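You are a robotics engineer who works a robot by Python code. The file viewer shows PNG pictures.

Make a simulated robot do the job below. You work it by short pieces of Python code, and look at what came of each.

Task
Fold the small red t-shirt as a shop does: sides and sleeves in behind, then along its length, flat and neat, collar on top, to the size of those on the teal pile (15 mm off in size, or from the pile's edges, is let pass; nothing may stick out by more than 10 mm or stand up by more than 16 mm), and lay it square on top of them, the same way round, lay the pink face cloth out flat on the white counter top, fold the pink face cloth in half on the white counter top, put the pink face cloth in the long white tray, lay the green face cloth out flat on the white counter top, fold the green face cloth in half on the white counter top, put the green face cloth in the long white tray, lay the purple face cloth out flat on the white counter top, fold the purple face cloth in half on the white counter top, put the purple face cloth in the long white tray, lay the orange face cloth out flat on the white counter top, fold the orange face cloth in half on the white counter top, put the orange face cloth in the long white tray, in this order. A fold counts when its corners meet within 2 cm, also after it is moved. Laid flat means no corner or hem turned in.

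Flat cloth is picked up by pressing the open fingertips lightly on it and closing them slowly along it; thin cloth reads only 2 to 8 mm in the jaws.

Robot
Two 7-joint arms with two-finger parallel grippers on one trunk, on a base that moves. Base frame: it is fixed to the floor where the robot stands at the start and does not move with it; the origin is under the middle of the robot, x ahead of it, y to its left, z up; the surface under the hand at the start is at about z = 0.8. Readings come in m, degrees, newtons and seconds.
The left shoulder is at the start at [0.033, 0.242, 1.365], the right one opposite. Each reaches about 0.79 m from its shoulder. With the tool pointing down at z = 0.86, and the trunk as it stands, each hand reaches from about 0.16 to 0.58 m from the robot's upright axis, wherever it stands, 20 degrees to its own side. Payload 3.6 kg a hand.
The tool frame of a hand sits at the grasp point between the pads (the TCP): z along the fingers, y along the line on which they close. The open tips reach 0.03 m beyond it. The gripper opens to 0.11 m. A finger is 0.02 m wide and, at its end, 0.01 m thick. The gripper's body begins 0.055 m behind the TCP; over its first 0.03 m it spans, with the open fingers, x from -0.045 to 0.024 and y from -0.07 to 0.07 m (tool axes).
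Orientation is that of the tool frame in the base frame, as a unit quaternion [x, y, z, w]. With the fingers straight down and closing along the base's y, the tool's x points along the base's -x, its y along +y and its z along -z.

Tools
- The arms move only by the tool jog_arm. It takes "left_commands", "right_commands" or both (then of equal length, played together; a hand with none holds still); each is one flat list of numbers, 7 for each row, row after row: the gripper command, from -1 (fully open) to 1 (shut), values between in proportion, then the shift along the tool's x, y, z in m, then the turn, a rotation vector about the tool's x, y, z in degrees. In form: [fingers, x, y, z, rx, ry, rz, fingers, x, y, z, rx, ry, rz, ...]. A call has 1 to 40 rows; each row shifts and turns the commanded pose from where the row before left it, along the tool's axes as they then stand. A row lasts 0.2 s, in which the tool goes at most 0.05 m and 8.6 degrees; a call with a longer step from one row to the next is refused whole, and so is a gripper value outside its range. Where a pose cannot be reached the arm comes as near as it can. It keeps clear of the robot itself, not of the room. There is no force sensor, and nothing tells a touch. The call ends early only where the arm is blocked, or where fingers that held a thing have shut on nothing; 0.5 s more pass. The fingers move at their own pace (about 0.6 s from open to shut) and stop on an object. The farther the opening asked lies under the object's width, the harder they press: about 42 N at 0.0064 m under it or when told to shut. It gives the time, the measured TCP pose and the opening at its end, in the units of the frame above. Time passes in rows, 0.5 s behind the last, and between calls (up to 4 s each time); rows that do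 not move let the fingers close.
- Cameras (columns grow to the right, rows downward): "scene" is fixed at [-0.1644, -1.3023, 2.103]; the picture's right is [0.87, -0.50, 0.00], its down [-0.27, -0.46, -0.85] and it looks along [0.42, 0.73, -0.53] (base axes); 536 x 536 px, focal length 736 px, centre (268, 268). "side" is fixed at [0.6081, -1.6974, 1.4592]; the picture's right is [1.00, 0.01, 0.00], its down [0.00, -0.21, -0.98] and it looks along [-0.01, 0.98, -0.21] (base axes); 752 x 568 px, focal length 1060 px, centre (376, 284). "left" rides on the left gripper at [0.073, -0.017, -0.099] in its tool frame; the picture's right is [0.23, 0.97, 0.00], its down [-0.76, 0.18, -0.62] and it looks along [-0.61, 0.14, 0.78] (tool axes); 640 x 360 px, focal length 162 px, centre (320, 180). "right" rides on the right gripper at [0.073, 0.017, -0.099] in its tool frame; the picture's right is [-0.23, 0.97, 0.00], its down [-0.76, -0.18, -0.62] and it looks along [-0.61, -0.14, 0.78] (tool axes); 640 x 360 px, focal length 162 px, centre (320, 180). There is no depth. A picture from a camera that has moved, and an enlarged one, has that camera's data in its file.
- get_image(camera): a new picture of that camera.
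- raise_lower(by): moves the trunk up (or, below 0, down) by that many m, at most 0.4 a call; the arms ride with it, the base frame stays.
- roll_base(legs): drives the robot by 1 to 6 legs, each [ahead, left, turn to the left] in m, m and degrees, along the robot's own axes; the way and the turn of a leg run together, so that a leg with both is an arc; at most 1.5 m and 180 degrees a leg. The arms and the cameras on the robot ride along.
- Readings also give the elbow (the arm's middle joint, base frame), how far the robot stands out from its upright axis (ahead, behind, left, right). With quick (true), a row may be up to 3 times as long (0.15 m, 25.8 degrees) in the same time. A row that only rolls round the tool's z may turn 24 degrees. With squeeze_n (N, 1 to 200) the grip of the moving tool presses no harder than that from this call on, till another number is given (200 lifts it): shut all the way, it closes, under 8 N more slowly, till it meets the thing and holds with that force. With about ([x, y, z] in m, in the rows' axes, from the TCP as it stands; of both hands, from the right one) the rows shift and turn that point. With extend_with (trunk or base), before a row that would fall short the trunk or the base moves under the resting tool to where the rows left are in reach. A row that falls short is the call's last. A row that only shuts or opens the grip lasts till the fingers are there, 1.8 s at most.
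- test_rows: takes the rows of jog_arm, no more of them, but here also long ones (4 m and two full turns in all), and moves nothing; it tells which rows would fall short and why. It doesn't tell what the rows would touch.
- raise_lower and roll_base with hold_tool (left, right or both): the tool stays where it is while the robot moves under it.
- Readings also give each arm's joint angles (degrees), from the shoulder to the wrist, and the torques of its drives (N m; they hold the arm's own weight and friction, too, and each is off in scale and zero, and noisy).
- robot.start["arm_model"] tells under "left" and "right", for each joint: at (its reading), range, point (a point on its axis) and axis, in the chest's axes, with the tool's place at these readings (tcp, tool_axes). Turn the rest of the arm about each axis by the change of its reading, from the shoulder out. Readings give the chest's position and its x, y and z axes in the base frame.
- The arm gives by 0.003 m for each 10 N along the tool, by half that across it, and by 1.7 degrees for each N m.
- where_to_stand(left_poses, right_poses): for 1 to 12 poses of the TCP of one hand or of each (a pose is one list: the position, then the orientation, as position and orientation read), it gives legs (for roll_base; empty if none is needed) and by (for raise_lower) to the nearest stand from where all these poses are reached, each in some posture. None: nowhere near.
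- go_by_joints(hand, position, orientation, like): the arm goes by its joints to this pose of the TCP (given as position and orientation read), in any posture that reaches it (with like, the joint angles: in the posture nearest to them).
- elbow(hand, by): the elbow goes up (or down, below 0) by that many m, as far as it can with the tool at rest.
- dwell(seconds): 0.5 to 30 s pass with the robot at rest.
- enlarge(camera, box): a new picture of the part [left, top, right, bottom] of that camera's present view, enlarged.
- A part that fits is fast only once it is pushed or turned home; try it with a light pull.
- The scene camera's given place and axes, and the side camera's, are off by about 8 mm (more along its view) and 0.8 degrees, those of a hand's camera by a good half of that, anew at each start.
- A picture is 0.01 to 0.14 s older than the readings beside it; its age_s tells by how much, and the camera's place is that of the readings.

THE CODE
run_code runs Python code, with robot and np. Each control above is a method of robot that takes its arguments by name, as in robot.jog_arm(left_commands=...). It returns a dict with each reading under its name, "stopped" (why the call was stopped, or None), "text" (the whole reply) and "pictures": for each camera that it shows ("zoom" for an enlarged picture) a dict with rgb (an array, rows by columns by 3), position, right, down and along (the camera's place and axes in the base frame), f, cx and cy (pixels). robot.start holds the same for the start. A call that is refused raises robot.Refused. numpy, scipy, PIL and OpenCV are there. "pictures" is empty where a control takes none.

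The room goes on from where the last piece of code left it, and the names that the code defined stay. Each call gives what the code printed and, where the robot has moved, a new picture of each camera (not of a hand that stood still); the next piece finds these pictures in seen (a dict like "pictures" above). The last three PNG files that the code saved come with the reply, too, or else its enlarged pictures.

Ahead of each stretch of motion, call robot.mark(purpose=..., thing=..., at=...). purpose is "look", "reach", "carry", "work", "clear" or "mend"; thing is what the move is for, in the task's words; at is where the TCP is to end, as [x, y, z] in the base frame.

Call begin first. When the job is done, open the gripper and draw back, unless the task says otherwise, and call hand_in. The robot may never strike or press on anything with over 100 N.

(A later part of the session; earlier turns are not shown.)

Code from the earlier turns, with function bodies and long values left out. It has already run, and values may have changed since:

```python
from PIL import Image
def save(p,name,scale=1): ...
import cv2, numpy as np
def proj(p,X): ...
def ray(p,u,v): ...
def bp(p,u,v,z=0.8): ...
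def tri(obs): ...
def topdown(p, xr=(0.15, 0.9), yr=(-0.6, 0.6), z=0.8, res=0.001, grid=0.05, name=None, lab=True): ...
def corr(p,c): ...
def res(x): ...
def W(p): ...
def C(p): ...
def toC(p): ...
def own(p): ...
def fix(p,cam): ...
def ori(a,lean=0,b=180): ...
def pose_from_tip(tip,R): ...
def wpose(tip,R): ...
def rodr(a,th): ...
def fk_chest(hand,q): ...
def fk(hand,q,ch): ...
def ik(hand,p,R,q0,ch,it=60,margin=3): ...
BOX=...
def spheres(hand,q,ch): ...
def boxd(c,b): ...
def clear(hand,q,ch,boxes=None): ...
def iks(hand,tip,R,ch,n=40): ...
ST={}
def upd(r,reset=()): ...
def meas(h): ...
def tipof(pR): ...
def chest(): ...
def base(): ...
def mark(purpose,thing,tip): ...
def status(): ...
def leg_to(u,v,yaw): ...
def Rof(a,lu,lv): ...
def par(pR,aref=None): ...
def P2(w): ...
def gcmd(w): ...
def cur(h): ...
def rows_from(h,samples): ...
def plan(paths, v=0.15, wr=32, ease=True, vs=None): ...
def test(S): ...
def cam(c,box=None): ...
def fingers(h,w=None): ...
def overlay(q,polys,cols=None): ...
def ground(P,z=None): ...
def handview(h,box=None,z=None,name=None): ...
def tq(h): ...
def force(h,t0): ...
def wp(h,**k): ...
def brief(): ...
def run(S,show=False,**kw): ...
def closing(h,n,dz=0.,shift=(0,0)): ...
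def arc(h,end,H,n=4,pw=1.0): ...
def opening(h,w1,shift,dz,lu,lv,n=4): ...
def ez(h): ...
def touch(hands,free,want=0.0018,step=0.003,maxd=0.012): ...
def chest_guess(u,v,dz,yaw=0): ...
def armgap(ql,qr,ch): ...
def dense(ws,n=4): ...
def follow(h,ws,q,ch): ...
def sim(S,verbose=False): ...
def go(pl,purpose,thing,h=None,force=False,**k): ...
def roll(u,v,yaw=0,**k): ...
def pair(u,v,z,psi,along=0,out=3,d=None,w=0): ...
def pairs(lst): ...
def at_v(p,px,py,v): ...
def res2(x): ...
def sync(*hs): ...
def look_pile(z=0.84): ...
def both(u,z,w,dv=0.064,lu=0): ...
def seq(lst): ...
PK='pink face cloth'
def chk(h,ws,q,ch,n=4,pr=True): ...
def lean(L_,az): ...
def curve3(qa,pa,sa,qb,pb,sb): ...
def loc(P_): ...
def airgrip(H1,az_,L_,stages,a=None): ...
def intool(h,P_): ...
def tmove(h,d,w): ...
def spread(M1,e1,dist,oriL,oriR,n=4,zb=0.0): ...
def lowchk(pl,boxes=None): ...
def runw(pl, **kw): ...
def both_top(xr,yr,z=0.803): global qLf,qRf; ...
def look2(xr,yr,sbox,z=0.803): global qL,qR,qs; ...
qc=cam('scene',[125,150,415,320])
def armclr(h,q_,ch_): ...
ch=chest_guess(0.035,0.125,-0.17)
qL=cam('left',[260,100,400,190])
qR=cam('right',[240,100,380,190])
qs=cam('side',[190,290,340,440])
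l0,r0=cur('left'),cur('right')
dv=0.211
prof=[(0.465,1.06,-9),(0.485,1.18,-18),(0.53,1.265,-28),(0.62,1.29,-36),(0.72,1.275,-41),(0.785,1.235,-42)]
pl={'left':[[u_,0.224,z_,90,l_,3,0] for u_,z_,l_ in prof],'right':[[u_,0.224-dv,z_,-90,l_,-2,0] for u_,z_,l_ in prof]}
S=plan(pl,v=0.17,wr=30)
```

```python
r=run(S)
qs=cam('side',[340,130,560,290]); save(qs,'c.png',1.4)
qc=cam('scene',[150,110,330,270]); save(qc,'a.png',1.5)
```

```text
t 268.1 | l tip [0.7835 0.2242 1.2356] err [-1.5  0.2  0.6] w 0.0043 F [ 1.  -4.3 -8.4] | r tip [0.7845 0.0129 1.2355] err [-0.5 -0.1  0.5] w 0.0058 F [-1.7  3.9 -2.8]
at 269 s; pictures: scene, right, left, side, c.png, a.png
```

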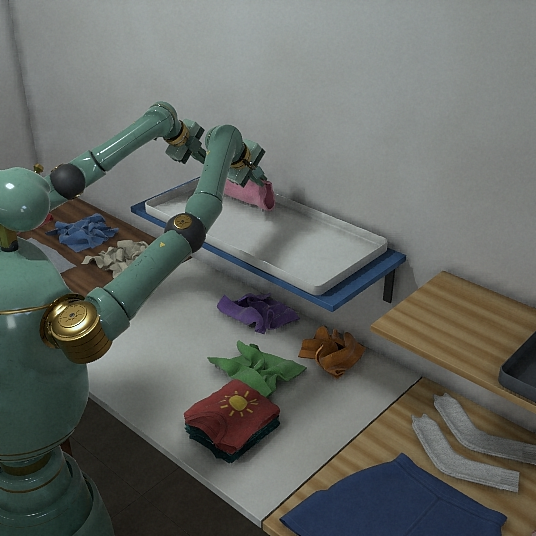

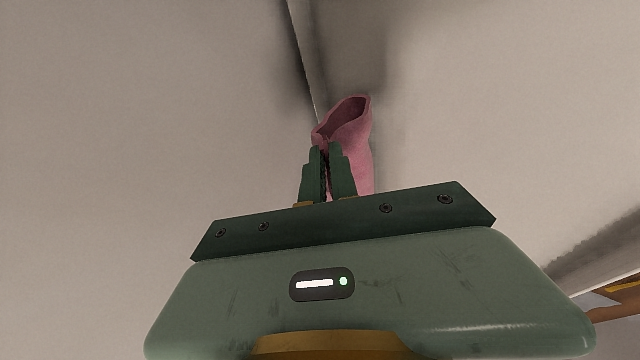

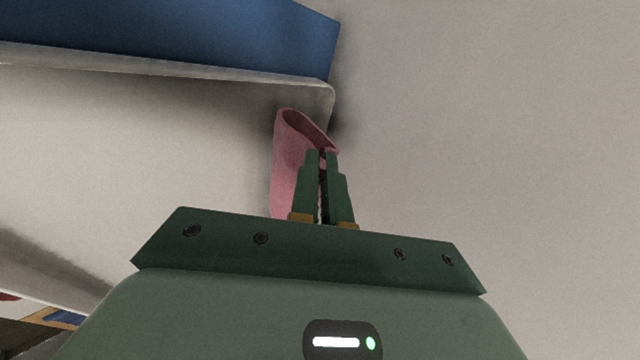

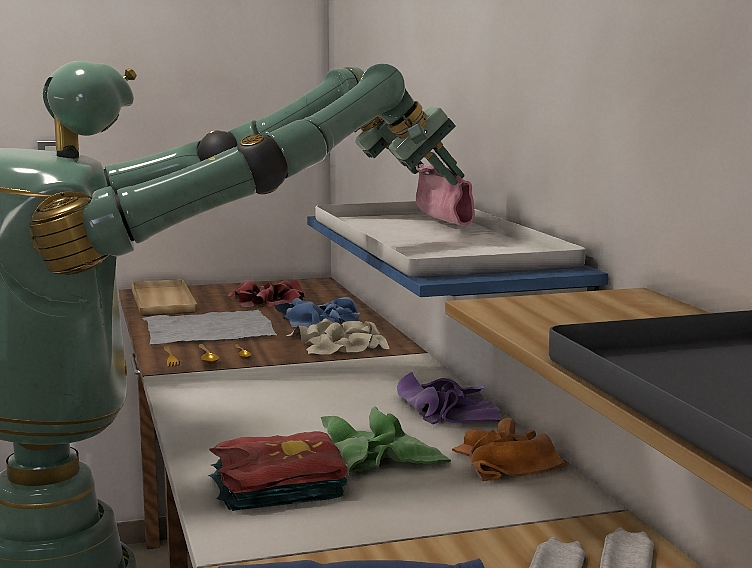

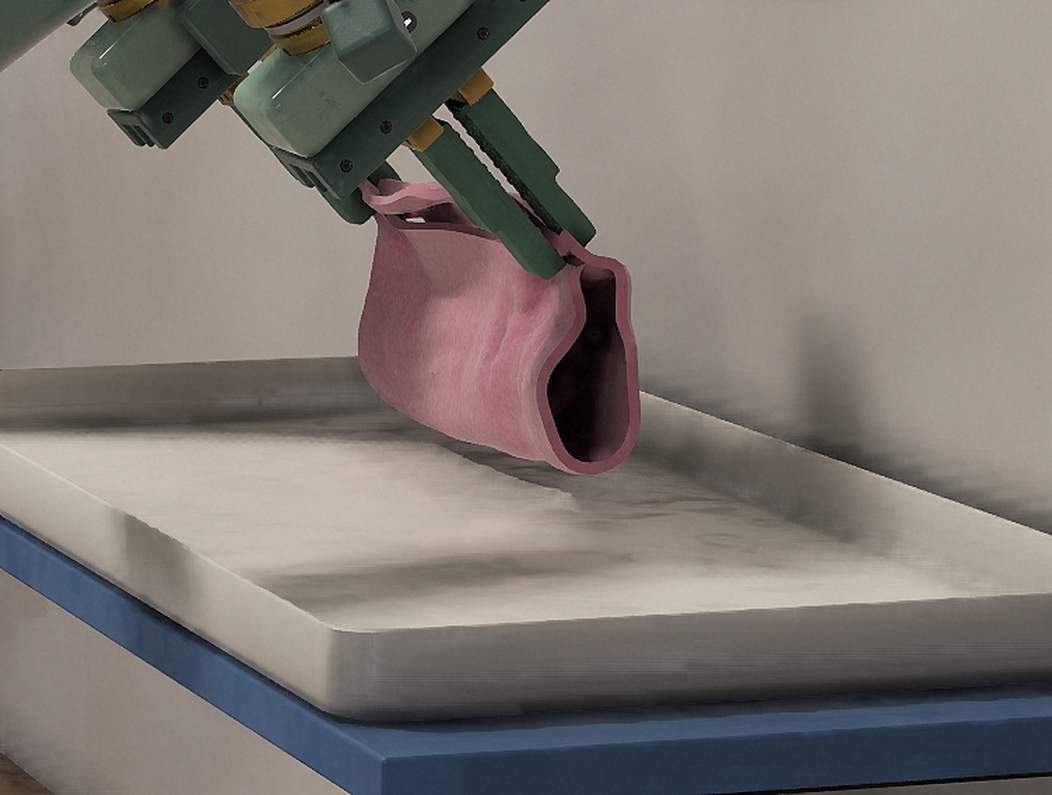

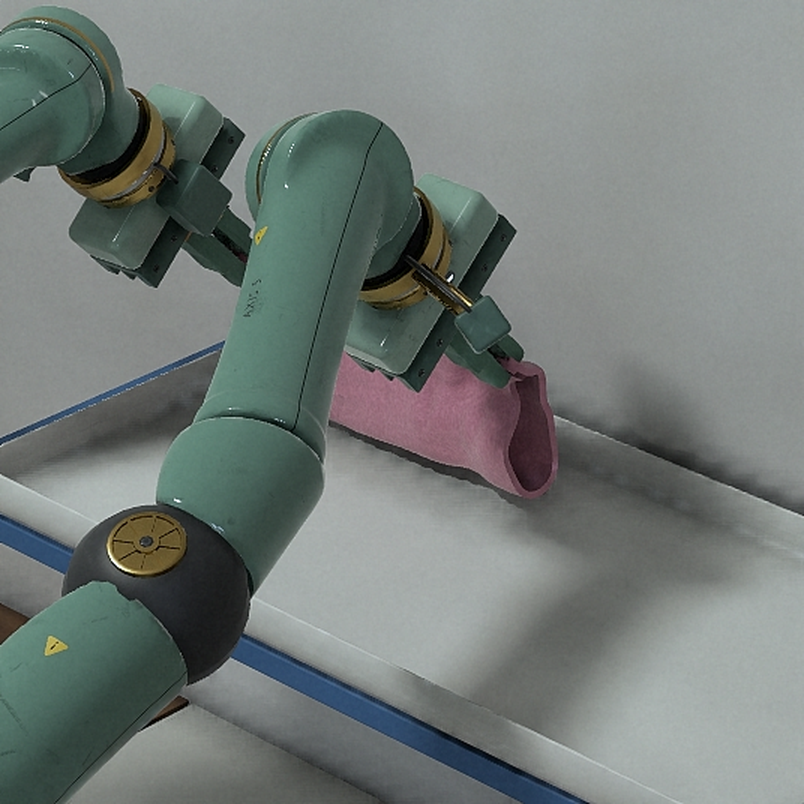

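```python
print(tri([(qs,590/1.4,474/1.4),(qc,533/1.5,498/1.5)]))
qLf=cam('left'); topdown(qLf,xr=(0.55,0.9),yr=(0.05,0.35),z=1.166,res=0.0006,grid=0.02,name='a.png')
prof=[(0.812,1.226,-51),(0.814,1.212,-51),(0.797,1.190,-47),(0.772,1.169,-40),(0.746,1.155,-33)]
pl={'left':[[u_,0.224,z_,90,l_,3,0] for u_,z_,l_ in prof],'right':[[u_,0.224-dv,z_,-90,l_,-2,0] for u_,z_,l_ in prof]}
S=plan(pl,v=0.08,wr=25); sim(S); test(S)
```

```text
(array([ 0.787 , -0.0075,  1.1557]), [np.float64(0.0002), np.float64(0.0002)])
 sim left 10 rows; end q [  99.    7.  -55.   53.   85. -110.  -19.] min clr 0.023@8 max err 0.0000@0
 sim right 10 rows; end q [ 109.   13.  -79.   54. -139.   97.  101.] min clr 0.023@9 max err 0.0000@0
 gap 0.112@2
 test: every row is in reach
at 269 s; pictures: scene, side, a.png
```

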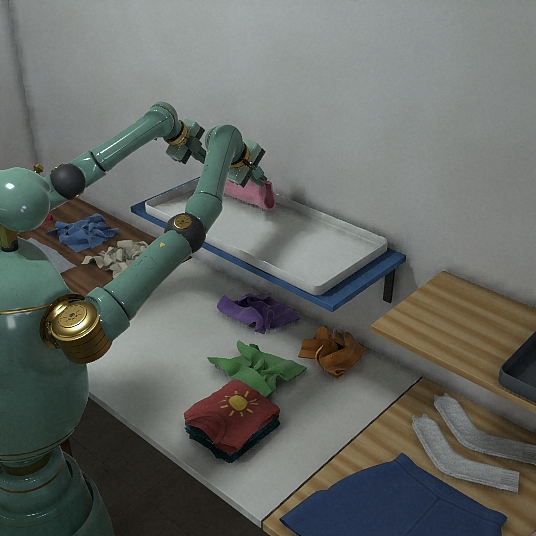

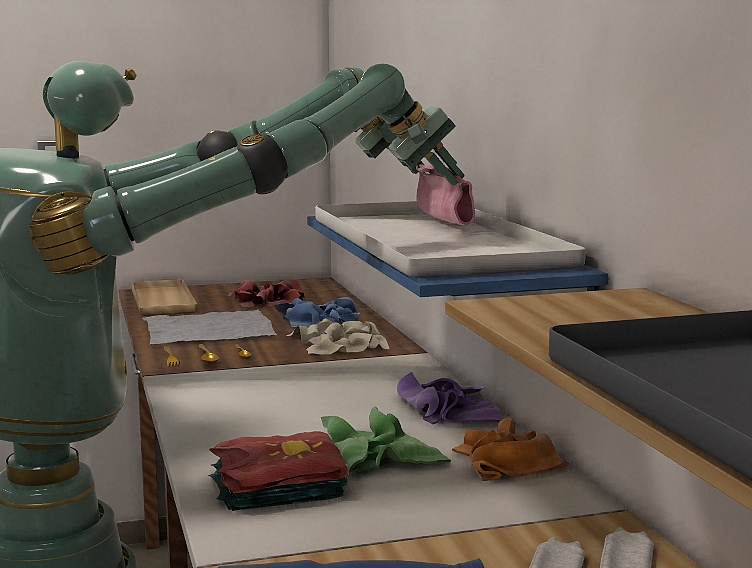

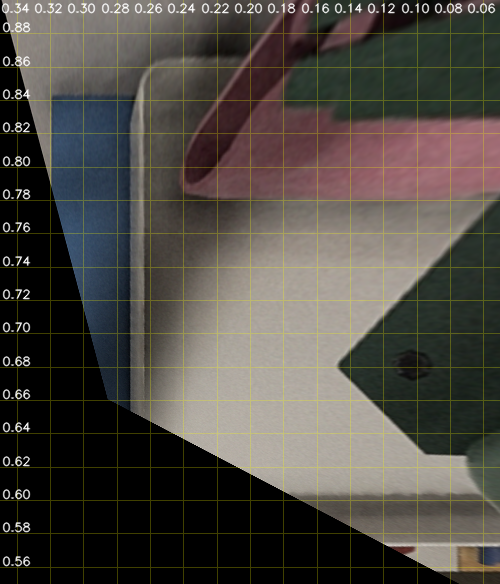

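```python
mark('carry',PK,pl['left'][-1][:3]); r=run(S)
qs=cam('side',[360,150,540,270]); save(qs,'c.png',1.4)
qL=cam('left',[220,90,420,200]); qR=cam('right',[220,90,420,200])
Image.fromarray(np.hstack([qL['rgb'],qR['rgb']])).save('b.png')
qc=cam('scene',[180,140,320,250]); save(qc,'a.png',1.5)
```

```text
t 271.8 | l tip [0.7458 0.2246 1.1556] err [-0.2  0.6  0.6] w 0.0040 F [-1.8 -1.5 -8.7] | r tip [0.7463 0.0131 1.1553] err [0.3 0.1 0.3] w 0.0058 F [-3.6  1.5 -2.9]
at 272 s; pictures: scene, right, left, side, c.png, b.png, a.png
```

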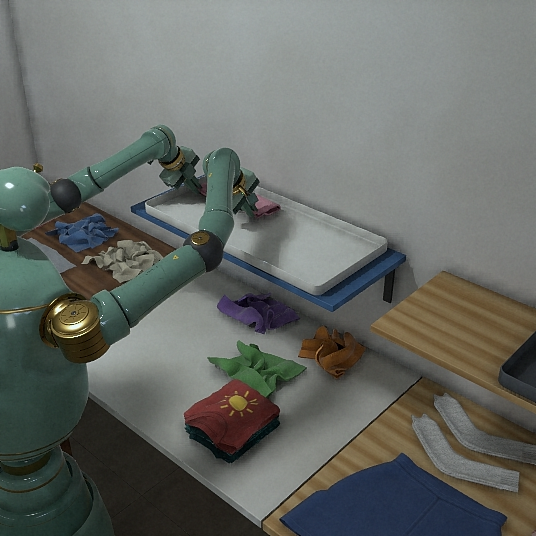

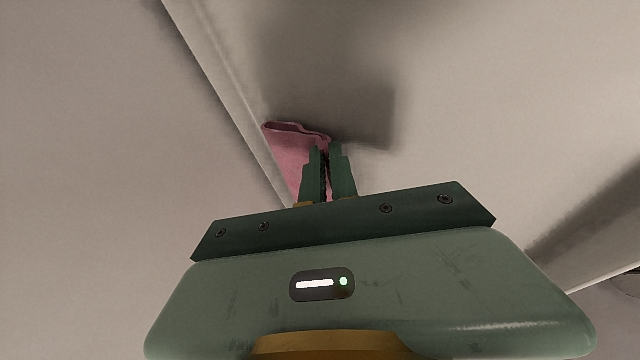

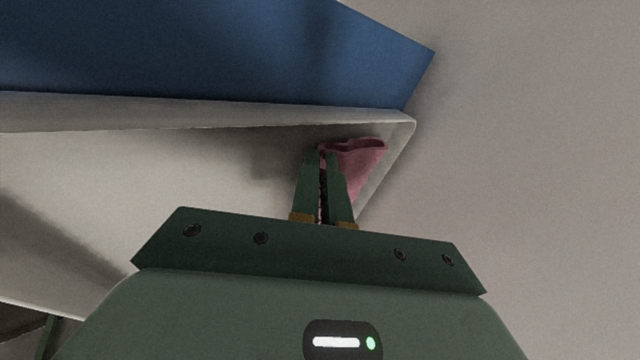

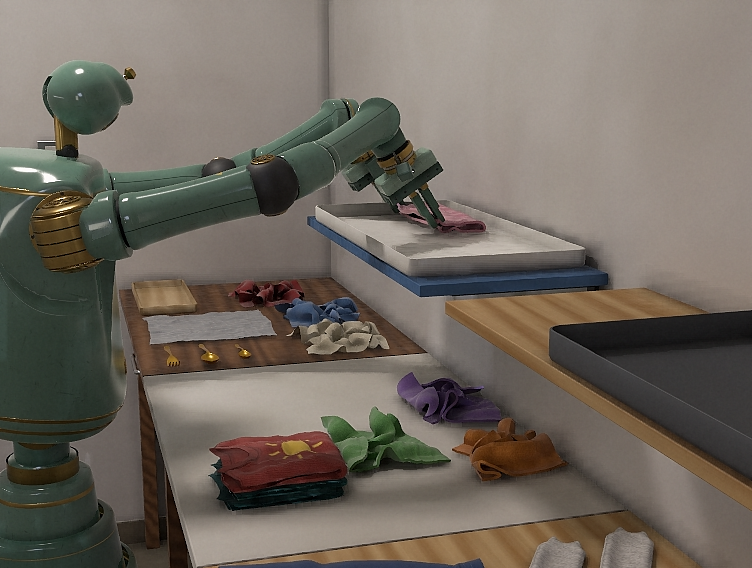

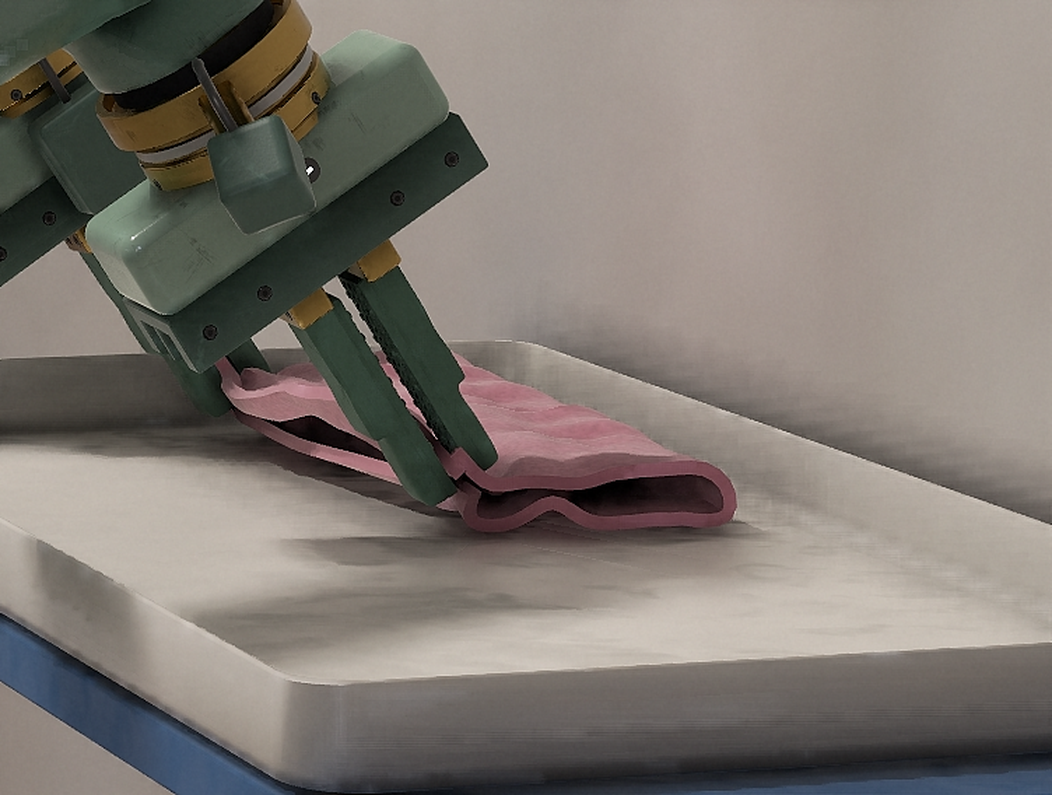

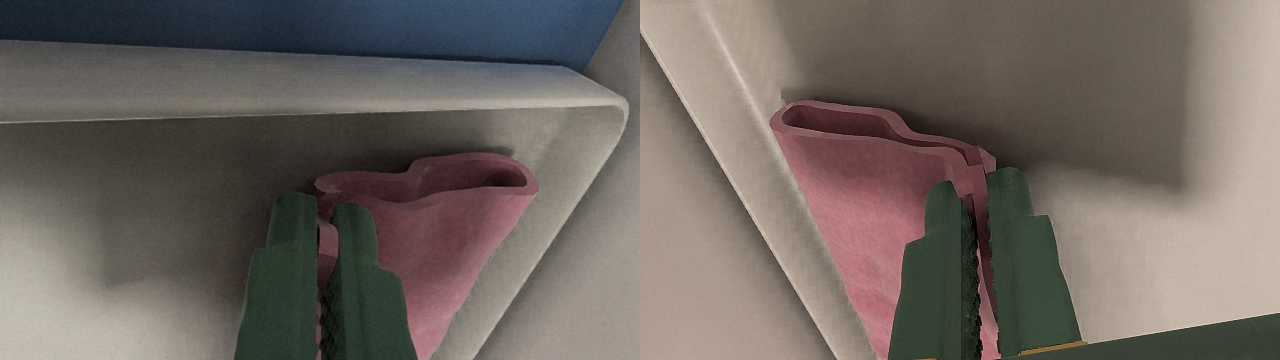

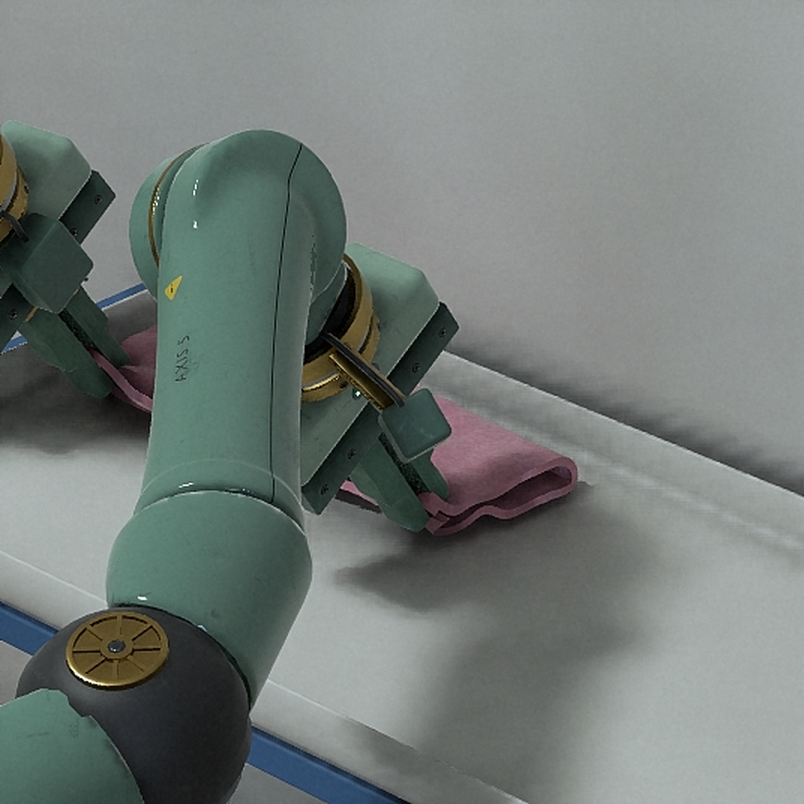

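```python
pl={}
for h in ['left','right']:
    pl[h]=[wp(h,d=[-0.005,0,0],lu=-31,w=0.014),wp(h,d=[-0.016,0,0.003],lu=-25,w=0.032),wp(h,d=[-0.030,0,0.014],lu=-20,w=0.036)]
S=plan(pl,vs=[0.03,0.035,0.05],wr=25); sim(S)
mark('clear',PK,pl['left'][-1][:3]); r=run(S,squeeze_n=200)
def looktray(sbox=[360,150,540,270],cbox=[180,140,320,250]):
    global qs,qL,qR,qc
    qs=cam('side',sbox); save(qs,'c.png',1.4)
    qL=cam('left',[220,90,420,200]); qR=cam('right',[220,90,420,200])
    Image.fromarray(np.hstack([qL['rgb'],qR['rgb']])).save('b.png')
    qc=cam('scene',cbox); save(qc,'a.png',1.5)
looktray()
```

```text
sim left 6 rows; end q [ 105.    1.  -51.   38.   97. -124.  -18.] min clr 0.024@0 max err 0.0000@0
 sim right 6 rows; end q [ 115.    6.  -85.   39. -129.  109.   88.] min clr 0.025@0 max err 0.0000@0
 gap 0.113@0
t 273.4 | l tip [0.7158 0.2241 1.1692] err [-0.2  0.1  0.2] w 0.0364 F [ 0.3 -1.5 -9.2] | r tip [0.7162 0.013  1.1693] err [ 0.2 -0.   0.3] w 0.0364 F [-2.1  2.4 -2.2]
at 273 s; pictures: scene, right, left, side, c.png, b.png, a.png
```

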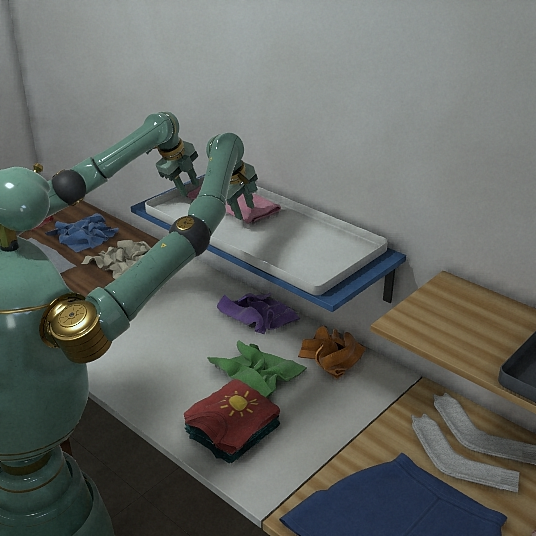

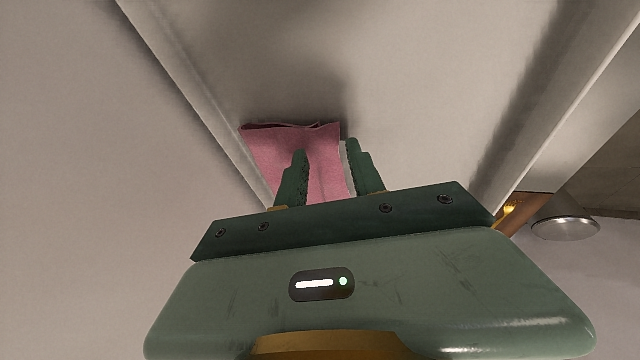

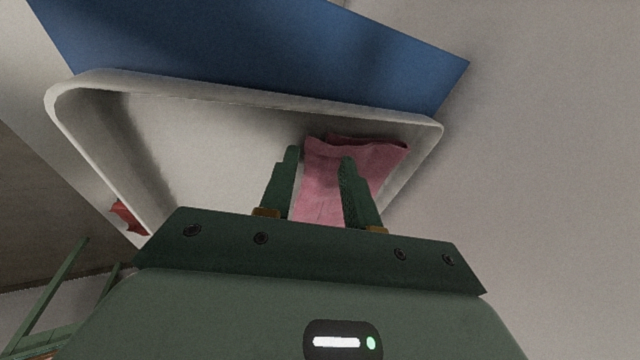

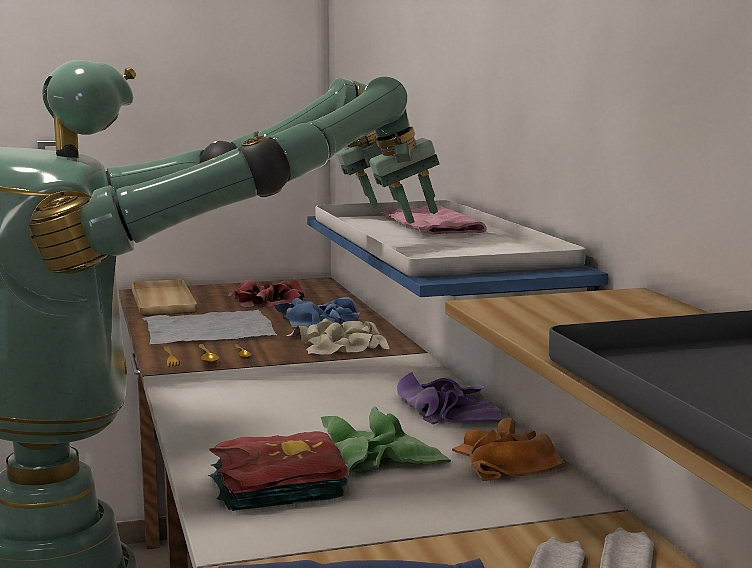

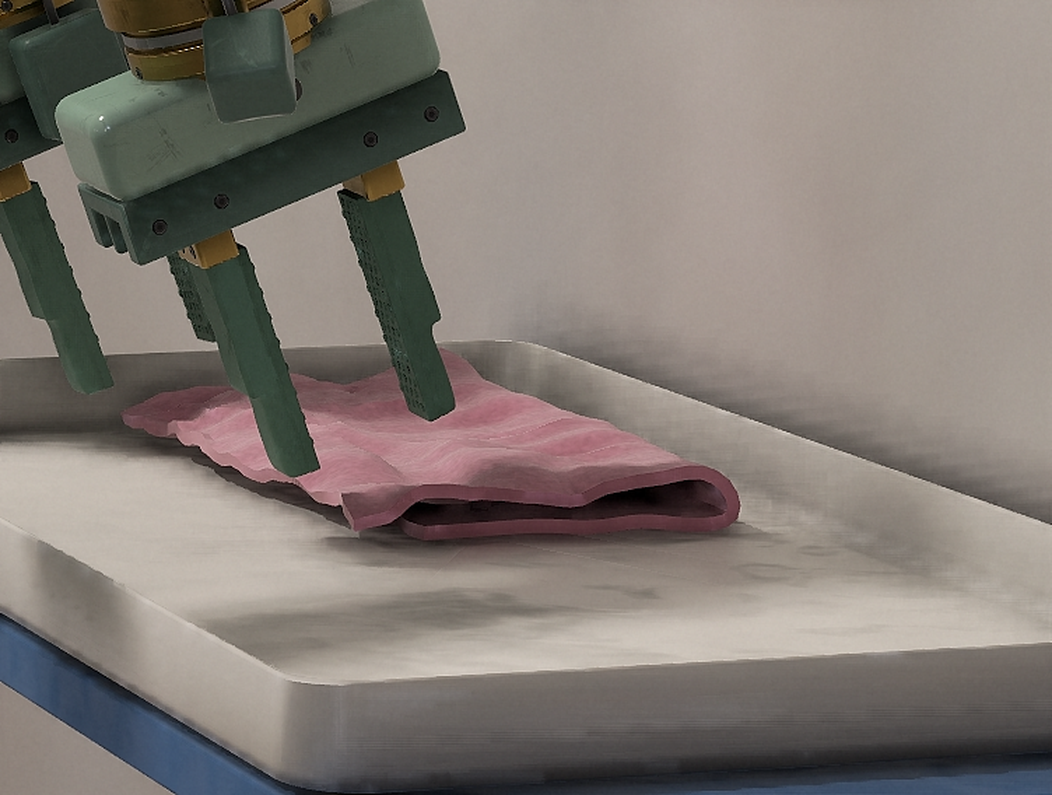

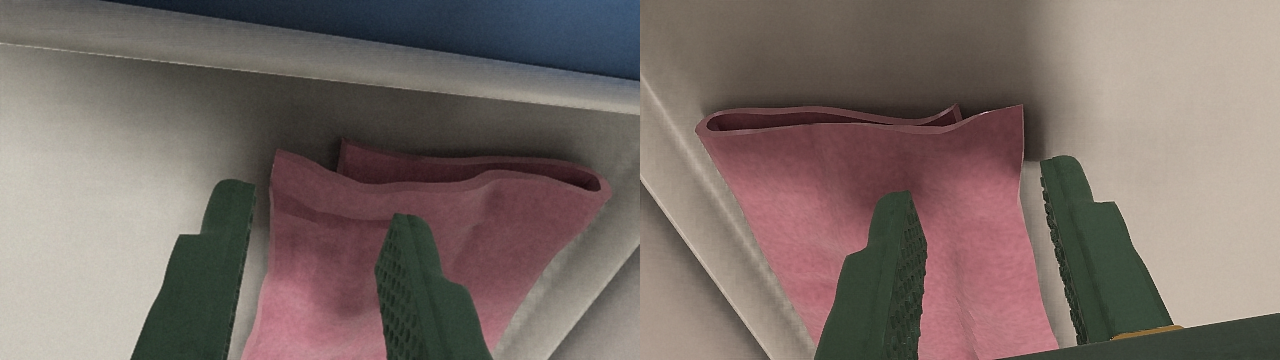

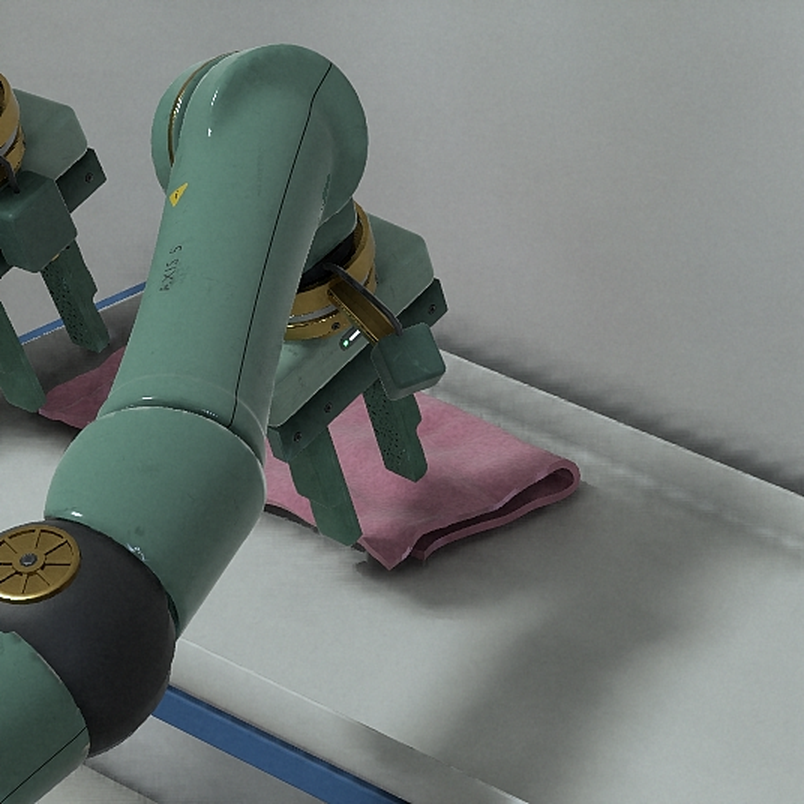

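```python
RT=tri([(qR,1023-640,105),(qs,357/1.4,527/1.4),(qc,389/1.5,568/1.5)]); RB=tri([(qR,958-640,104),(qs,405/1.4,524/1.4),(qc,418/1.5,558/1.5)])
print(RT,RB,np.linalg.norm(RT[0]-RB[0]))
LT=tri([(qL,277,150),(qs,124/1.4,415/1.4),(qc,40/1.5,412/1.5)]); LB=bp(qL,342,138,1.146)
print(LT,LB,np.linalg.norm(LT[0]-LB))
print('fold R',tri([(qs,740/1.4,500/1.4),(qc,580/1.5,475/1.5)]),'floor', bp(qL,605,180,1.15))
im_=both_top((0.66,0.88),(-0.04,0.28),1.147); im_.save('a.png')
```

```text
(array([ 0.7049, -0.0055,  1.1483]), [np.float64(0.0012), np.float64(0.0013), np.float64(0.0016)]) (array([ 0.7219, -0.008 ,  1.1488]), [np.float64(0.002), np.float64(0.0009), np.float64(0.0012)]) 0.017240992860134252
(array([0.7062, 0.2368, 1.1486]), [np.float64(0.0021), np.float64(0.0019), np.float64(0.0016)]) [0.729  0.2401 1.146 ] 0.023244600923098904
fold R (array([ 0.8314, -0.0111,  1.1514]), [np.float64(0.0002), np.float64(0.0002)]) floor [0.8445 0.2317 1.15  ]
at 273 s; pictures: _l.png, _r.png, a.png
```

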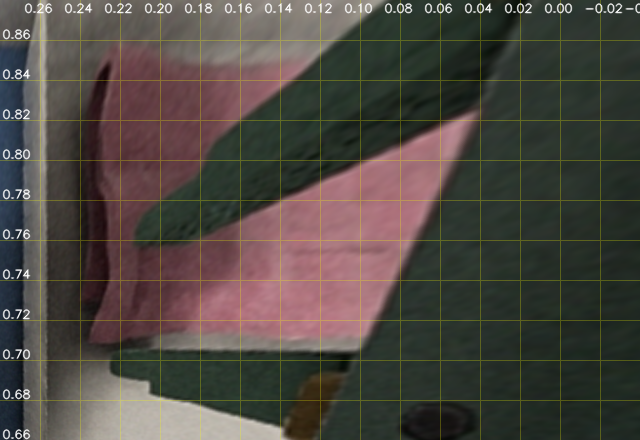

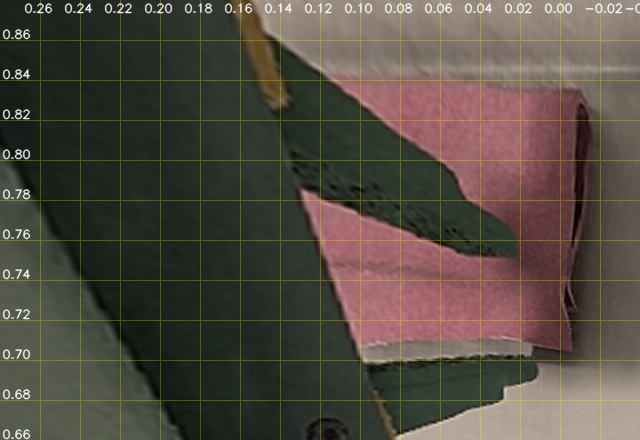

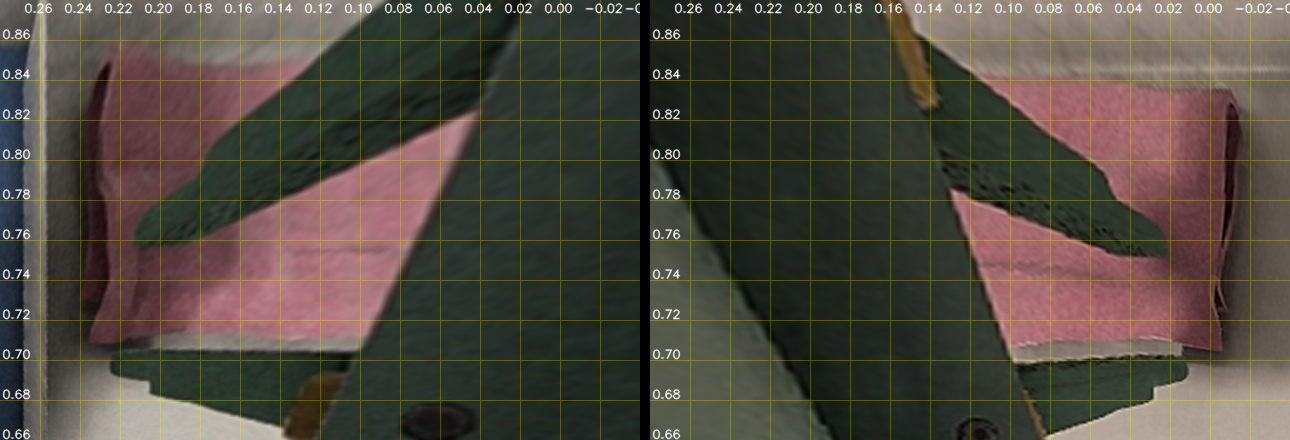

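```python
pl={'left':[[0.7135,0.226,1.158,90,-19,2,0.027],[0.7145,0.226,1.1495,90,-19,1,0.026]],
    'right':[[0.711,0.008,1.158,-90,-19,-2,0.025],[0.7115,0.008,1.149,-90,-19,-1,0.024]]}
S=plan(pl,vs=[0.04,0.025],wr=25); sim(S); test(S)
mark('mend',PK,pl['left'][-1][:3]); r=run(S)
touch(['left','right'],{'left':0.0003,'right':0.0002},want=0.0008,step=0.002,maxd=0.006)
looktray()
```

```text
sim left 5 rows; end q [ 103.    2.  -52.   40.   97. -125.  -16.] min clr 0.040@4 max err 0.0000@0
 sim right 5 rows; end q [ 113.    9.  -85.   44. -130.  109.   90.] min clr 0.040@4 max err 0.0000@0
 gap 0.110@4
 test: every row is in reach
t 274.8 | l tip [0.7145 0.226  1.15  ] err [0.  0.  0.5] w 0.0274 F [ 0.4 -2.5 -9.8] | r tip [0.7114 0.0075 1.1491] err [-0.1 -0.5  0.1] w 0.0234 F [-2.3  2.2 -2. ]
t 275.5 | l tip [0.7133 0.2263 1.149 ] err [-1.2  0.3  1.5] w 0.0274 F [ 1.  -1.6 -7.9] | r tip [0.7113 0.0074 1.1472] err [-0.2 -0.6  0.2] w 0.0234 F [-2.1  2.3 -2.7]
t 275.8 | l tip [0.7133 0.2263 1.149 ] err [-1.2  0.3  1.5] w 0.0274 F [ 0.3 -1.8 -7. ] | r tip [0.7113 0.008  1.1463] err [-0.2  0.   1.3] w 0.0230 F [-2.2  1.5 -0.1]
at 276 s; pictures: scene, right, left, side, c.png, b.png, a.png
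```

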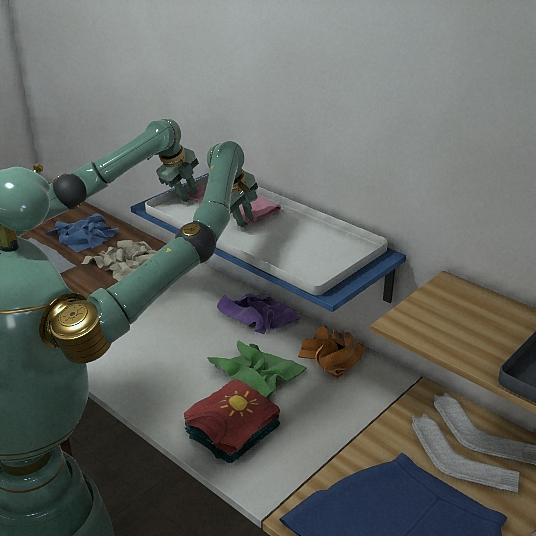

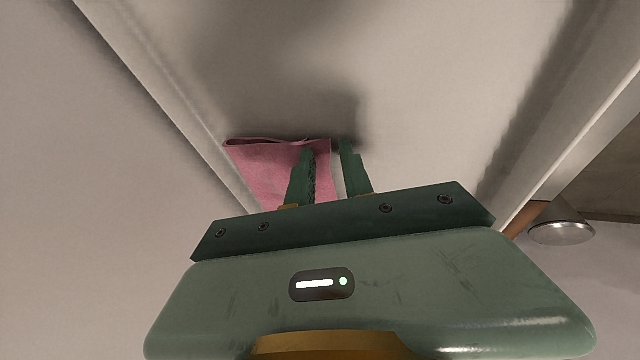

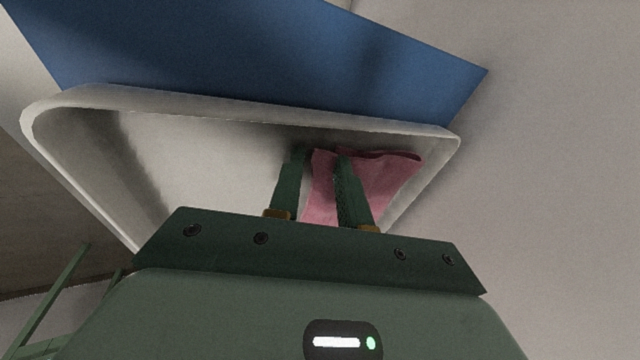

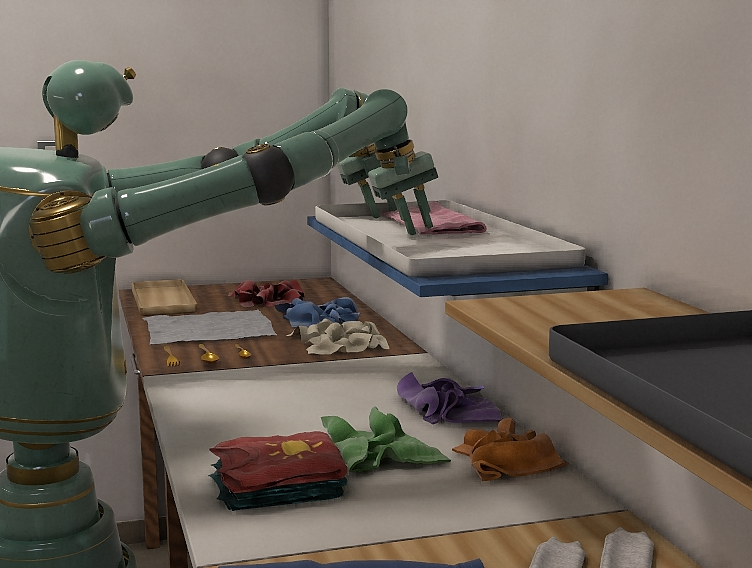

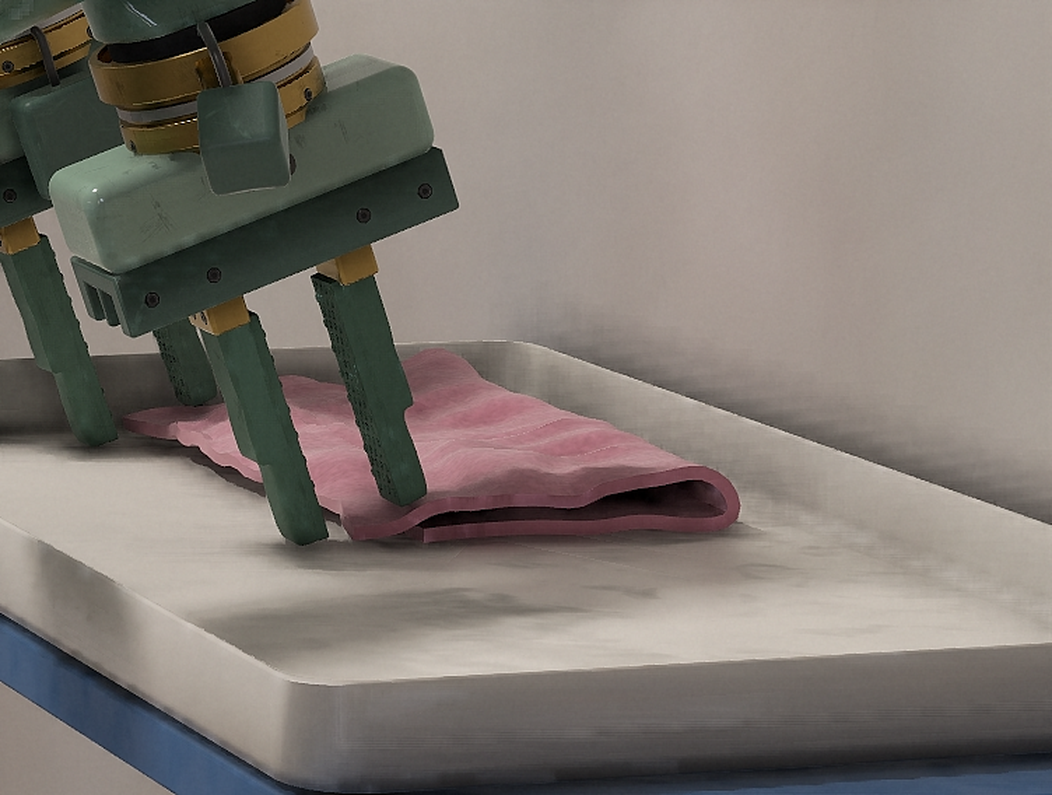

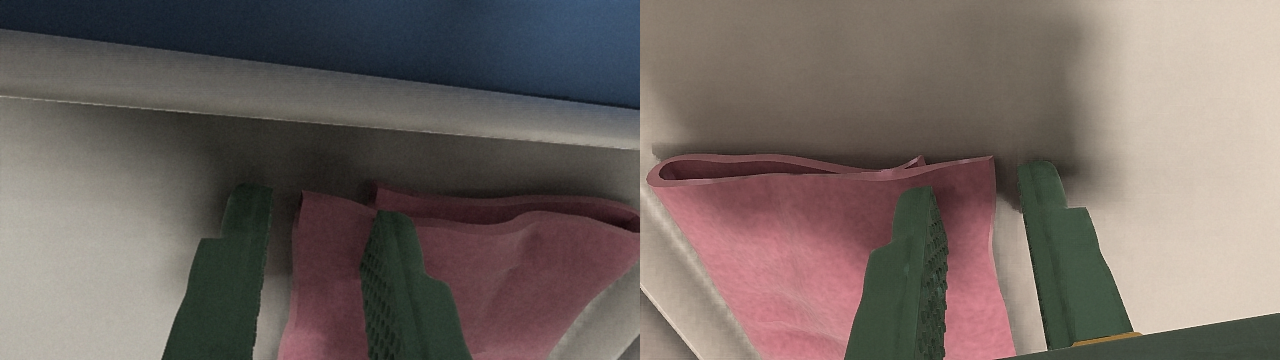

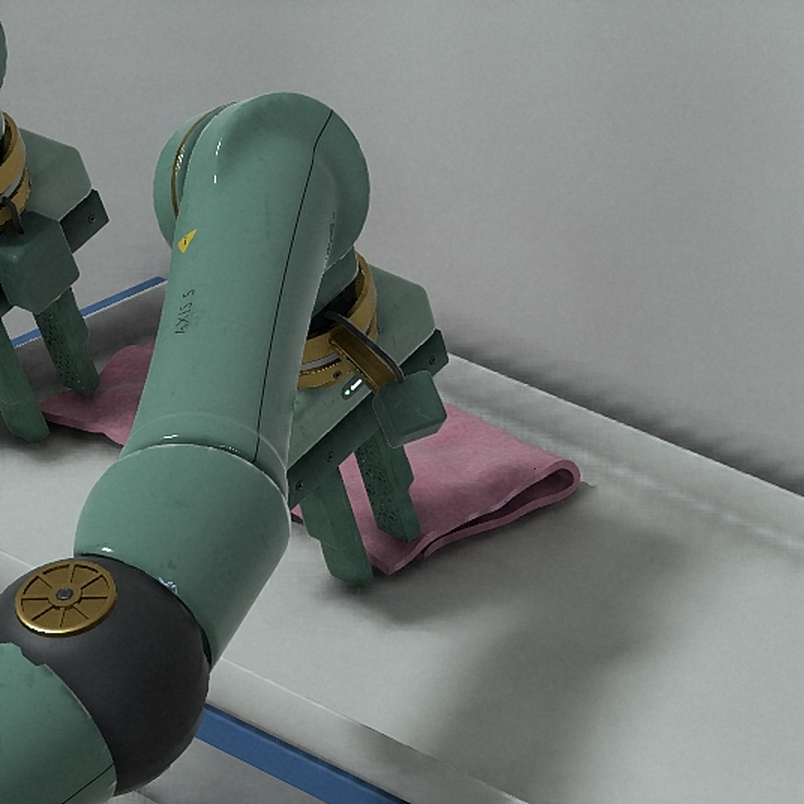

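```python
brief()
mark('mend',PK,[0.724,0.226,1.146])
r=run({'left':closing('left',3,dz=-0.002,shift=(0.0095,0)),'right':closing('right',3,dz=-0.0015,shift=(0.008,0))},squeeze_n=20)
looktray()
```

```text
t 275.8 | l tip [0.7133 0.2263 1.149 ] err [-1.2  0.3  1.5] w 0.0274 F [ 0.3 -1.8 -7. ] | r tip [0.7113 0.008  1.1463] err [-0.2  0.   1.3] w 0.0230 F [-2.2  1.5 -0.1]
t 277.4 | l tip [0.723  0.2267 1.1469] err [-1.   0.7  1.4] w 0.0029 F [ 0.5 -2.8 -7.4] | r tip [0.7188 0.0083 1.1445] err [-0.7  0.3  1. ] w 0.0022 F [-3.7  1.2 -0.9]
at 277 s; pictures: scene, right, left, side, c.png, b.png, a.png
```

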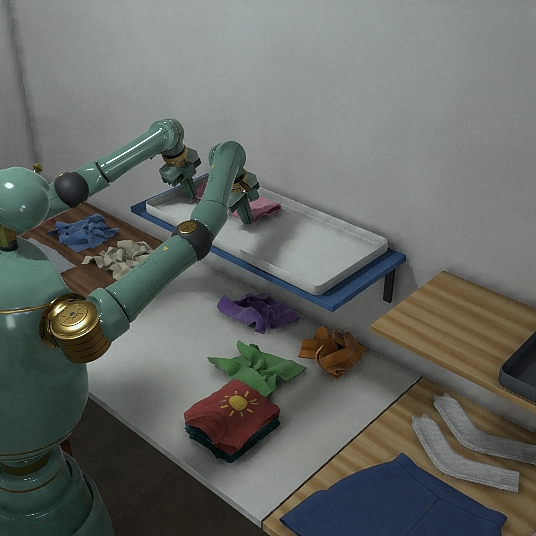

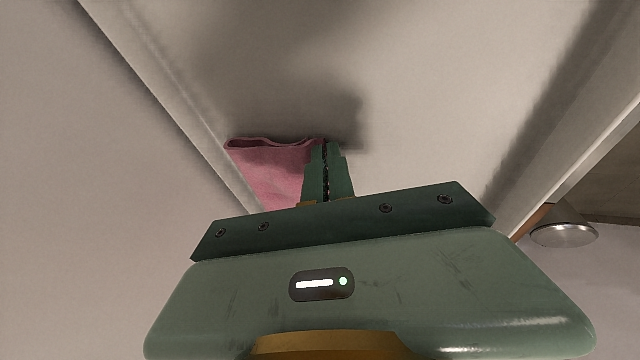

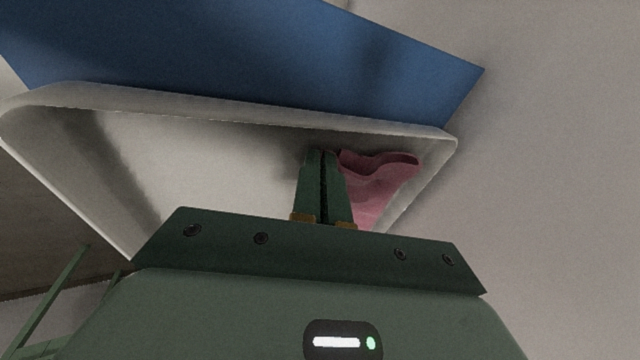

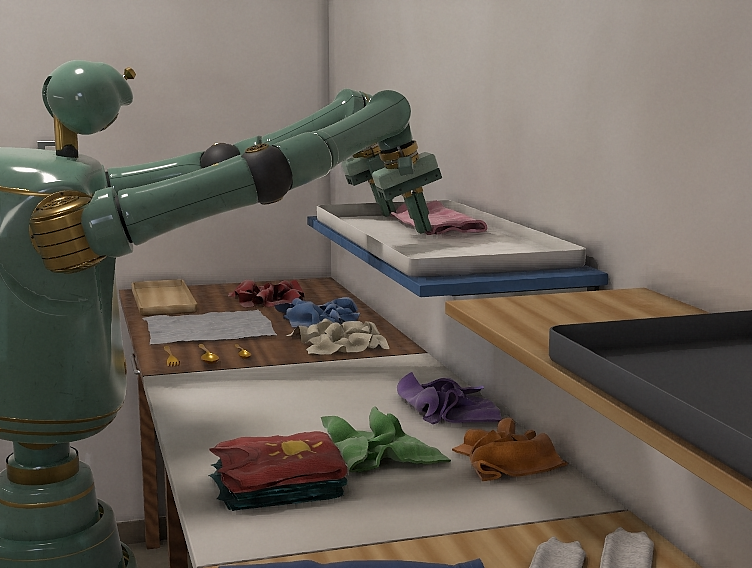

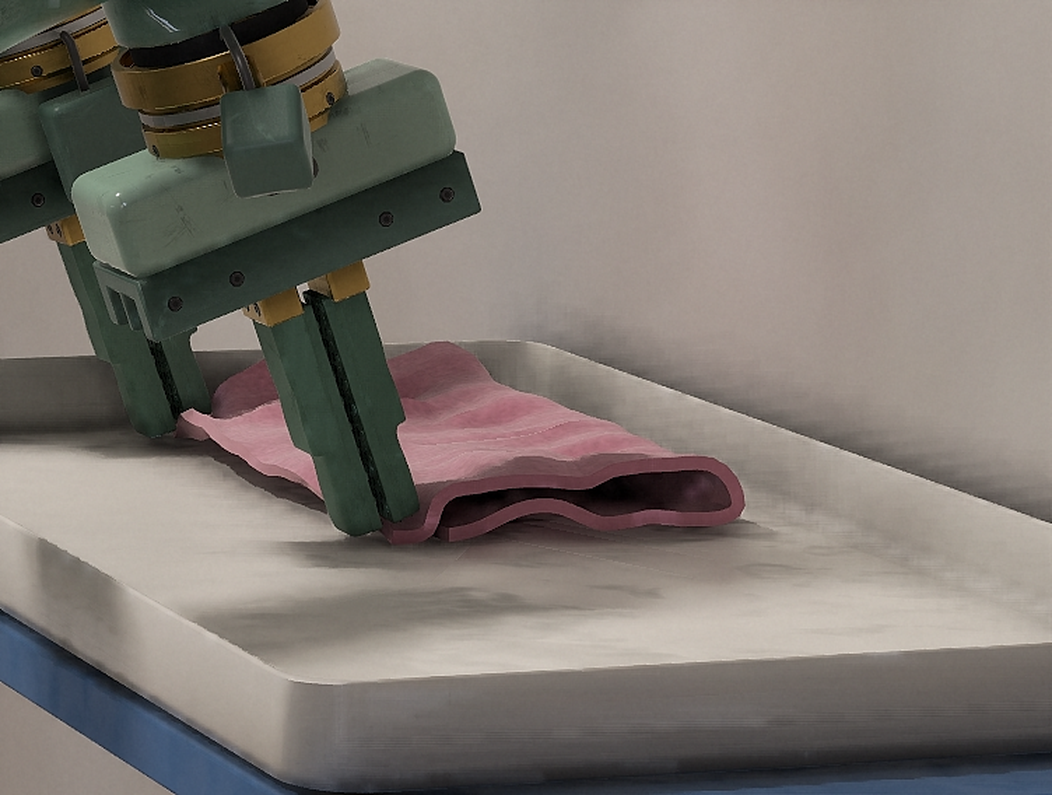

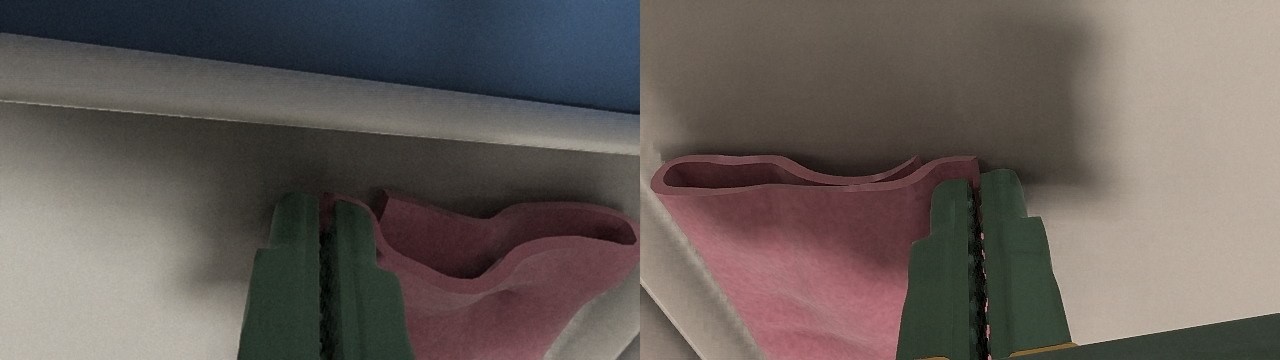

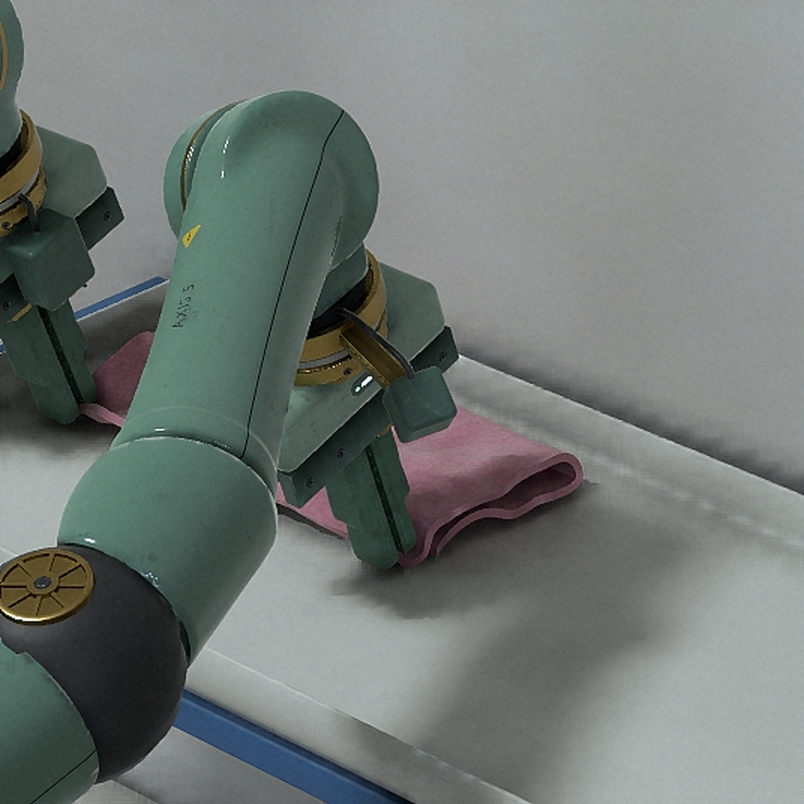

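```python
pl={h:[wp(h,d=[0.003,0,0.015],lu=-23),wp(h,d=[0.016,0,0.042],lu=-31)] for h in ['left','right']}
S=plan(pl,v=0.05,wr=25); sim(S); mark('mend',PK,pl['left'][-1][:3]); r=run(S)
looktray()
```

```text
 sim left 7 rows; end q [ 104.    4.  -53.   46.   87. -115.  -20.] min clr 0.039@0 max err 0.0000@0
 sim right 7 rows; end q [ 114.   12.  -83.   50. -134.  100.   98.] min clr 0.037@0 max err 0.0000@0
 gap 0.110@6
t 279.4 | l tip [0.7394 0.2261 1.1878] err [-0.6  0.1  0.3] w 0.0025 F [ 0.4 -1.1 -9. ] | r tip [0.7353 0.0076 1.1854] err [-0.2 -0.4 -0.1] w 0.0022 F [-4.4  0.9 -2.5]
at 279 s; pictures: scene, right, left, side, c.png, b.png, a.png
```

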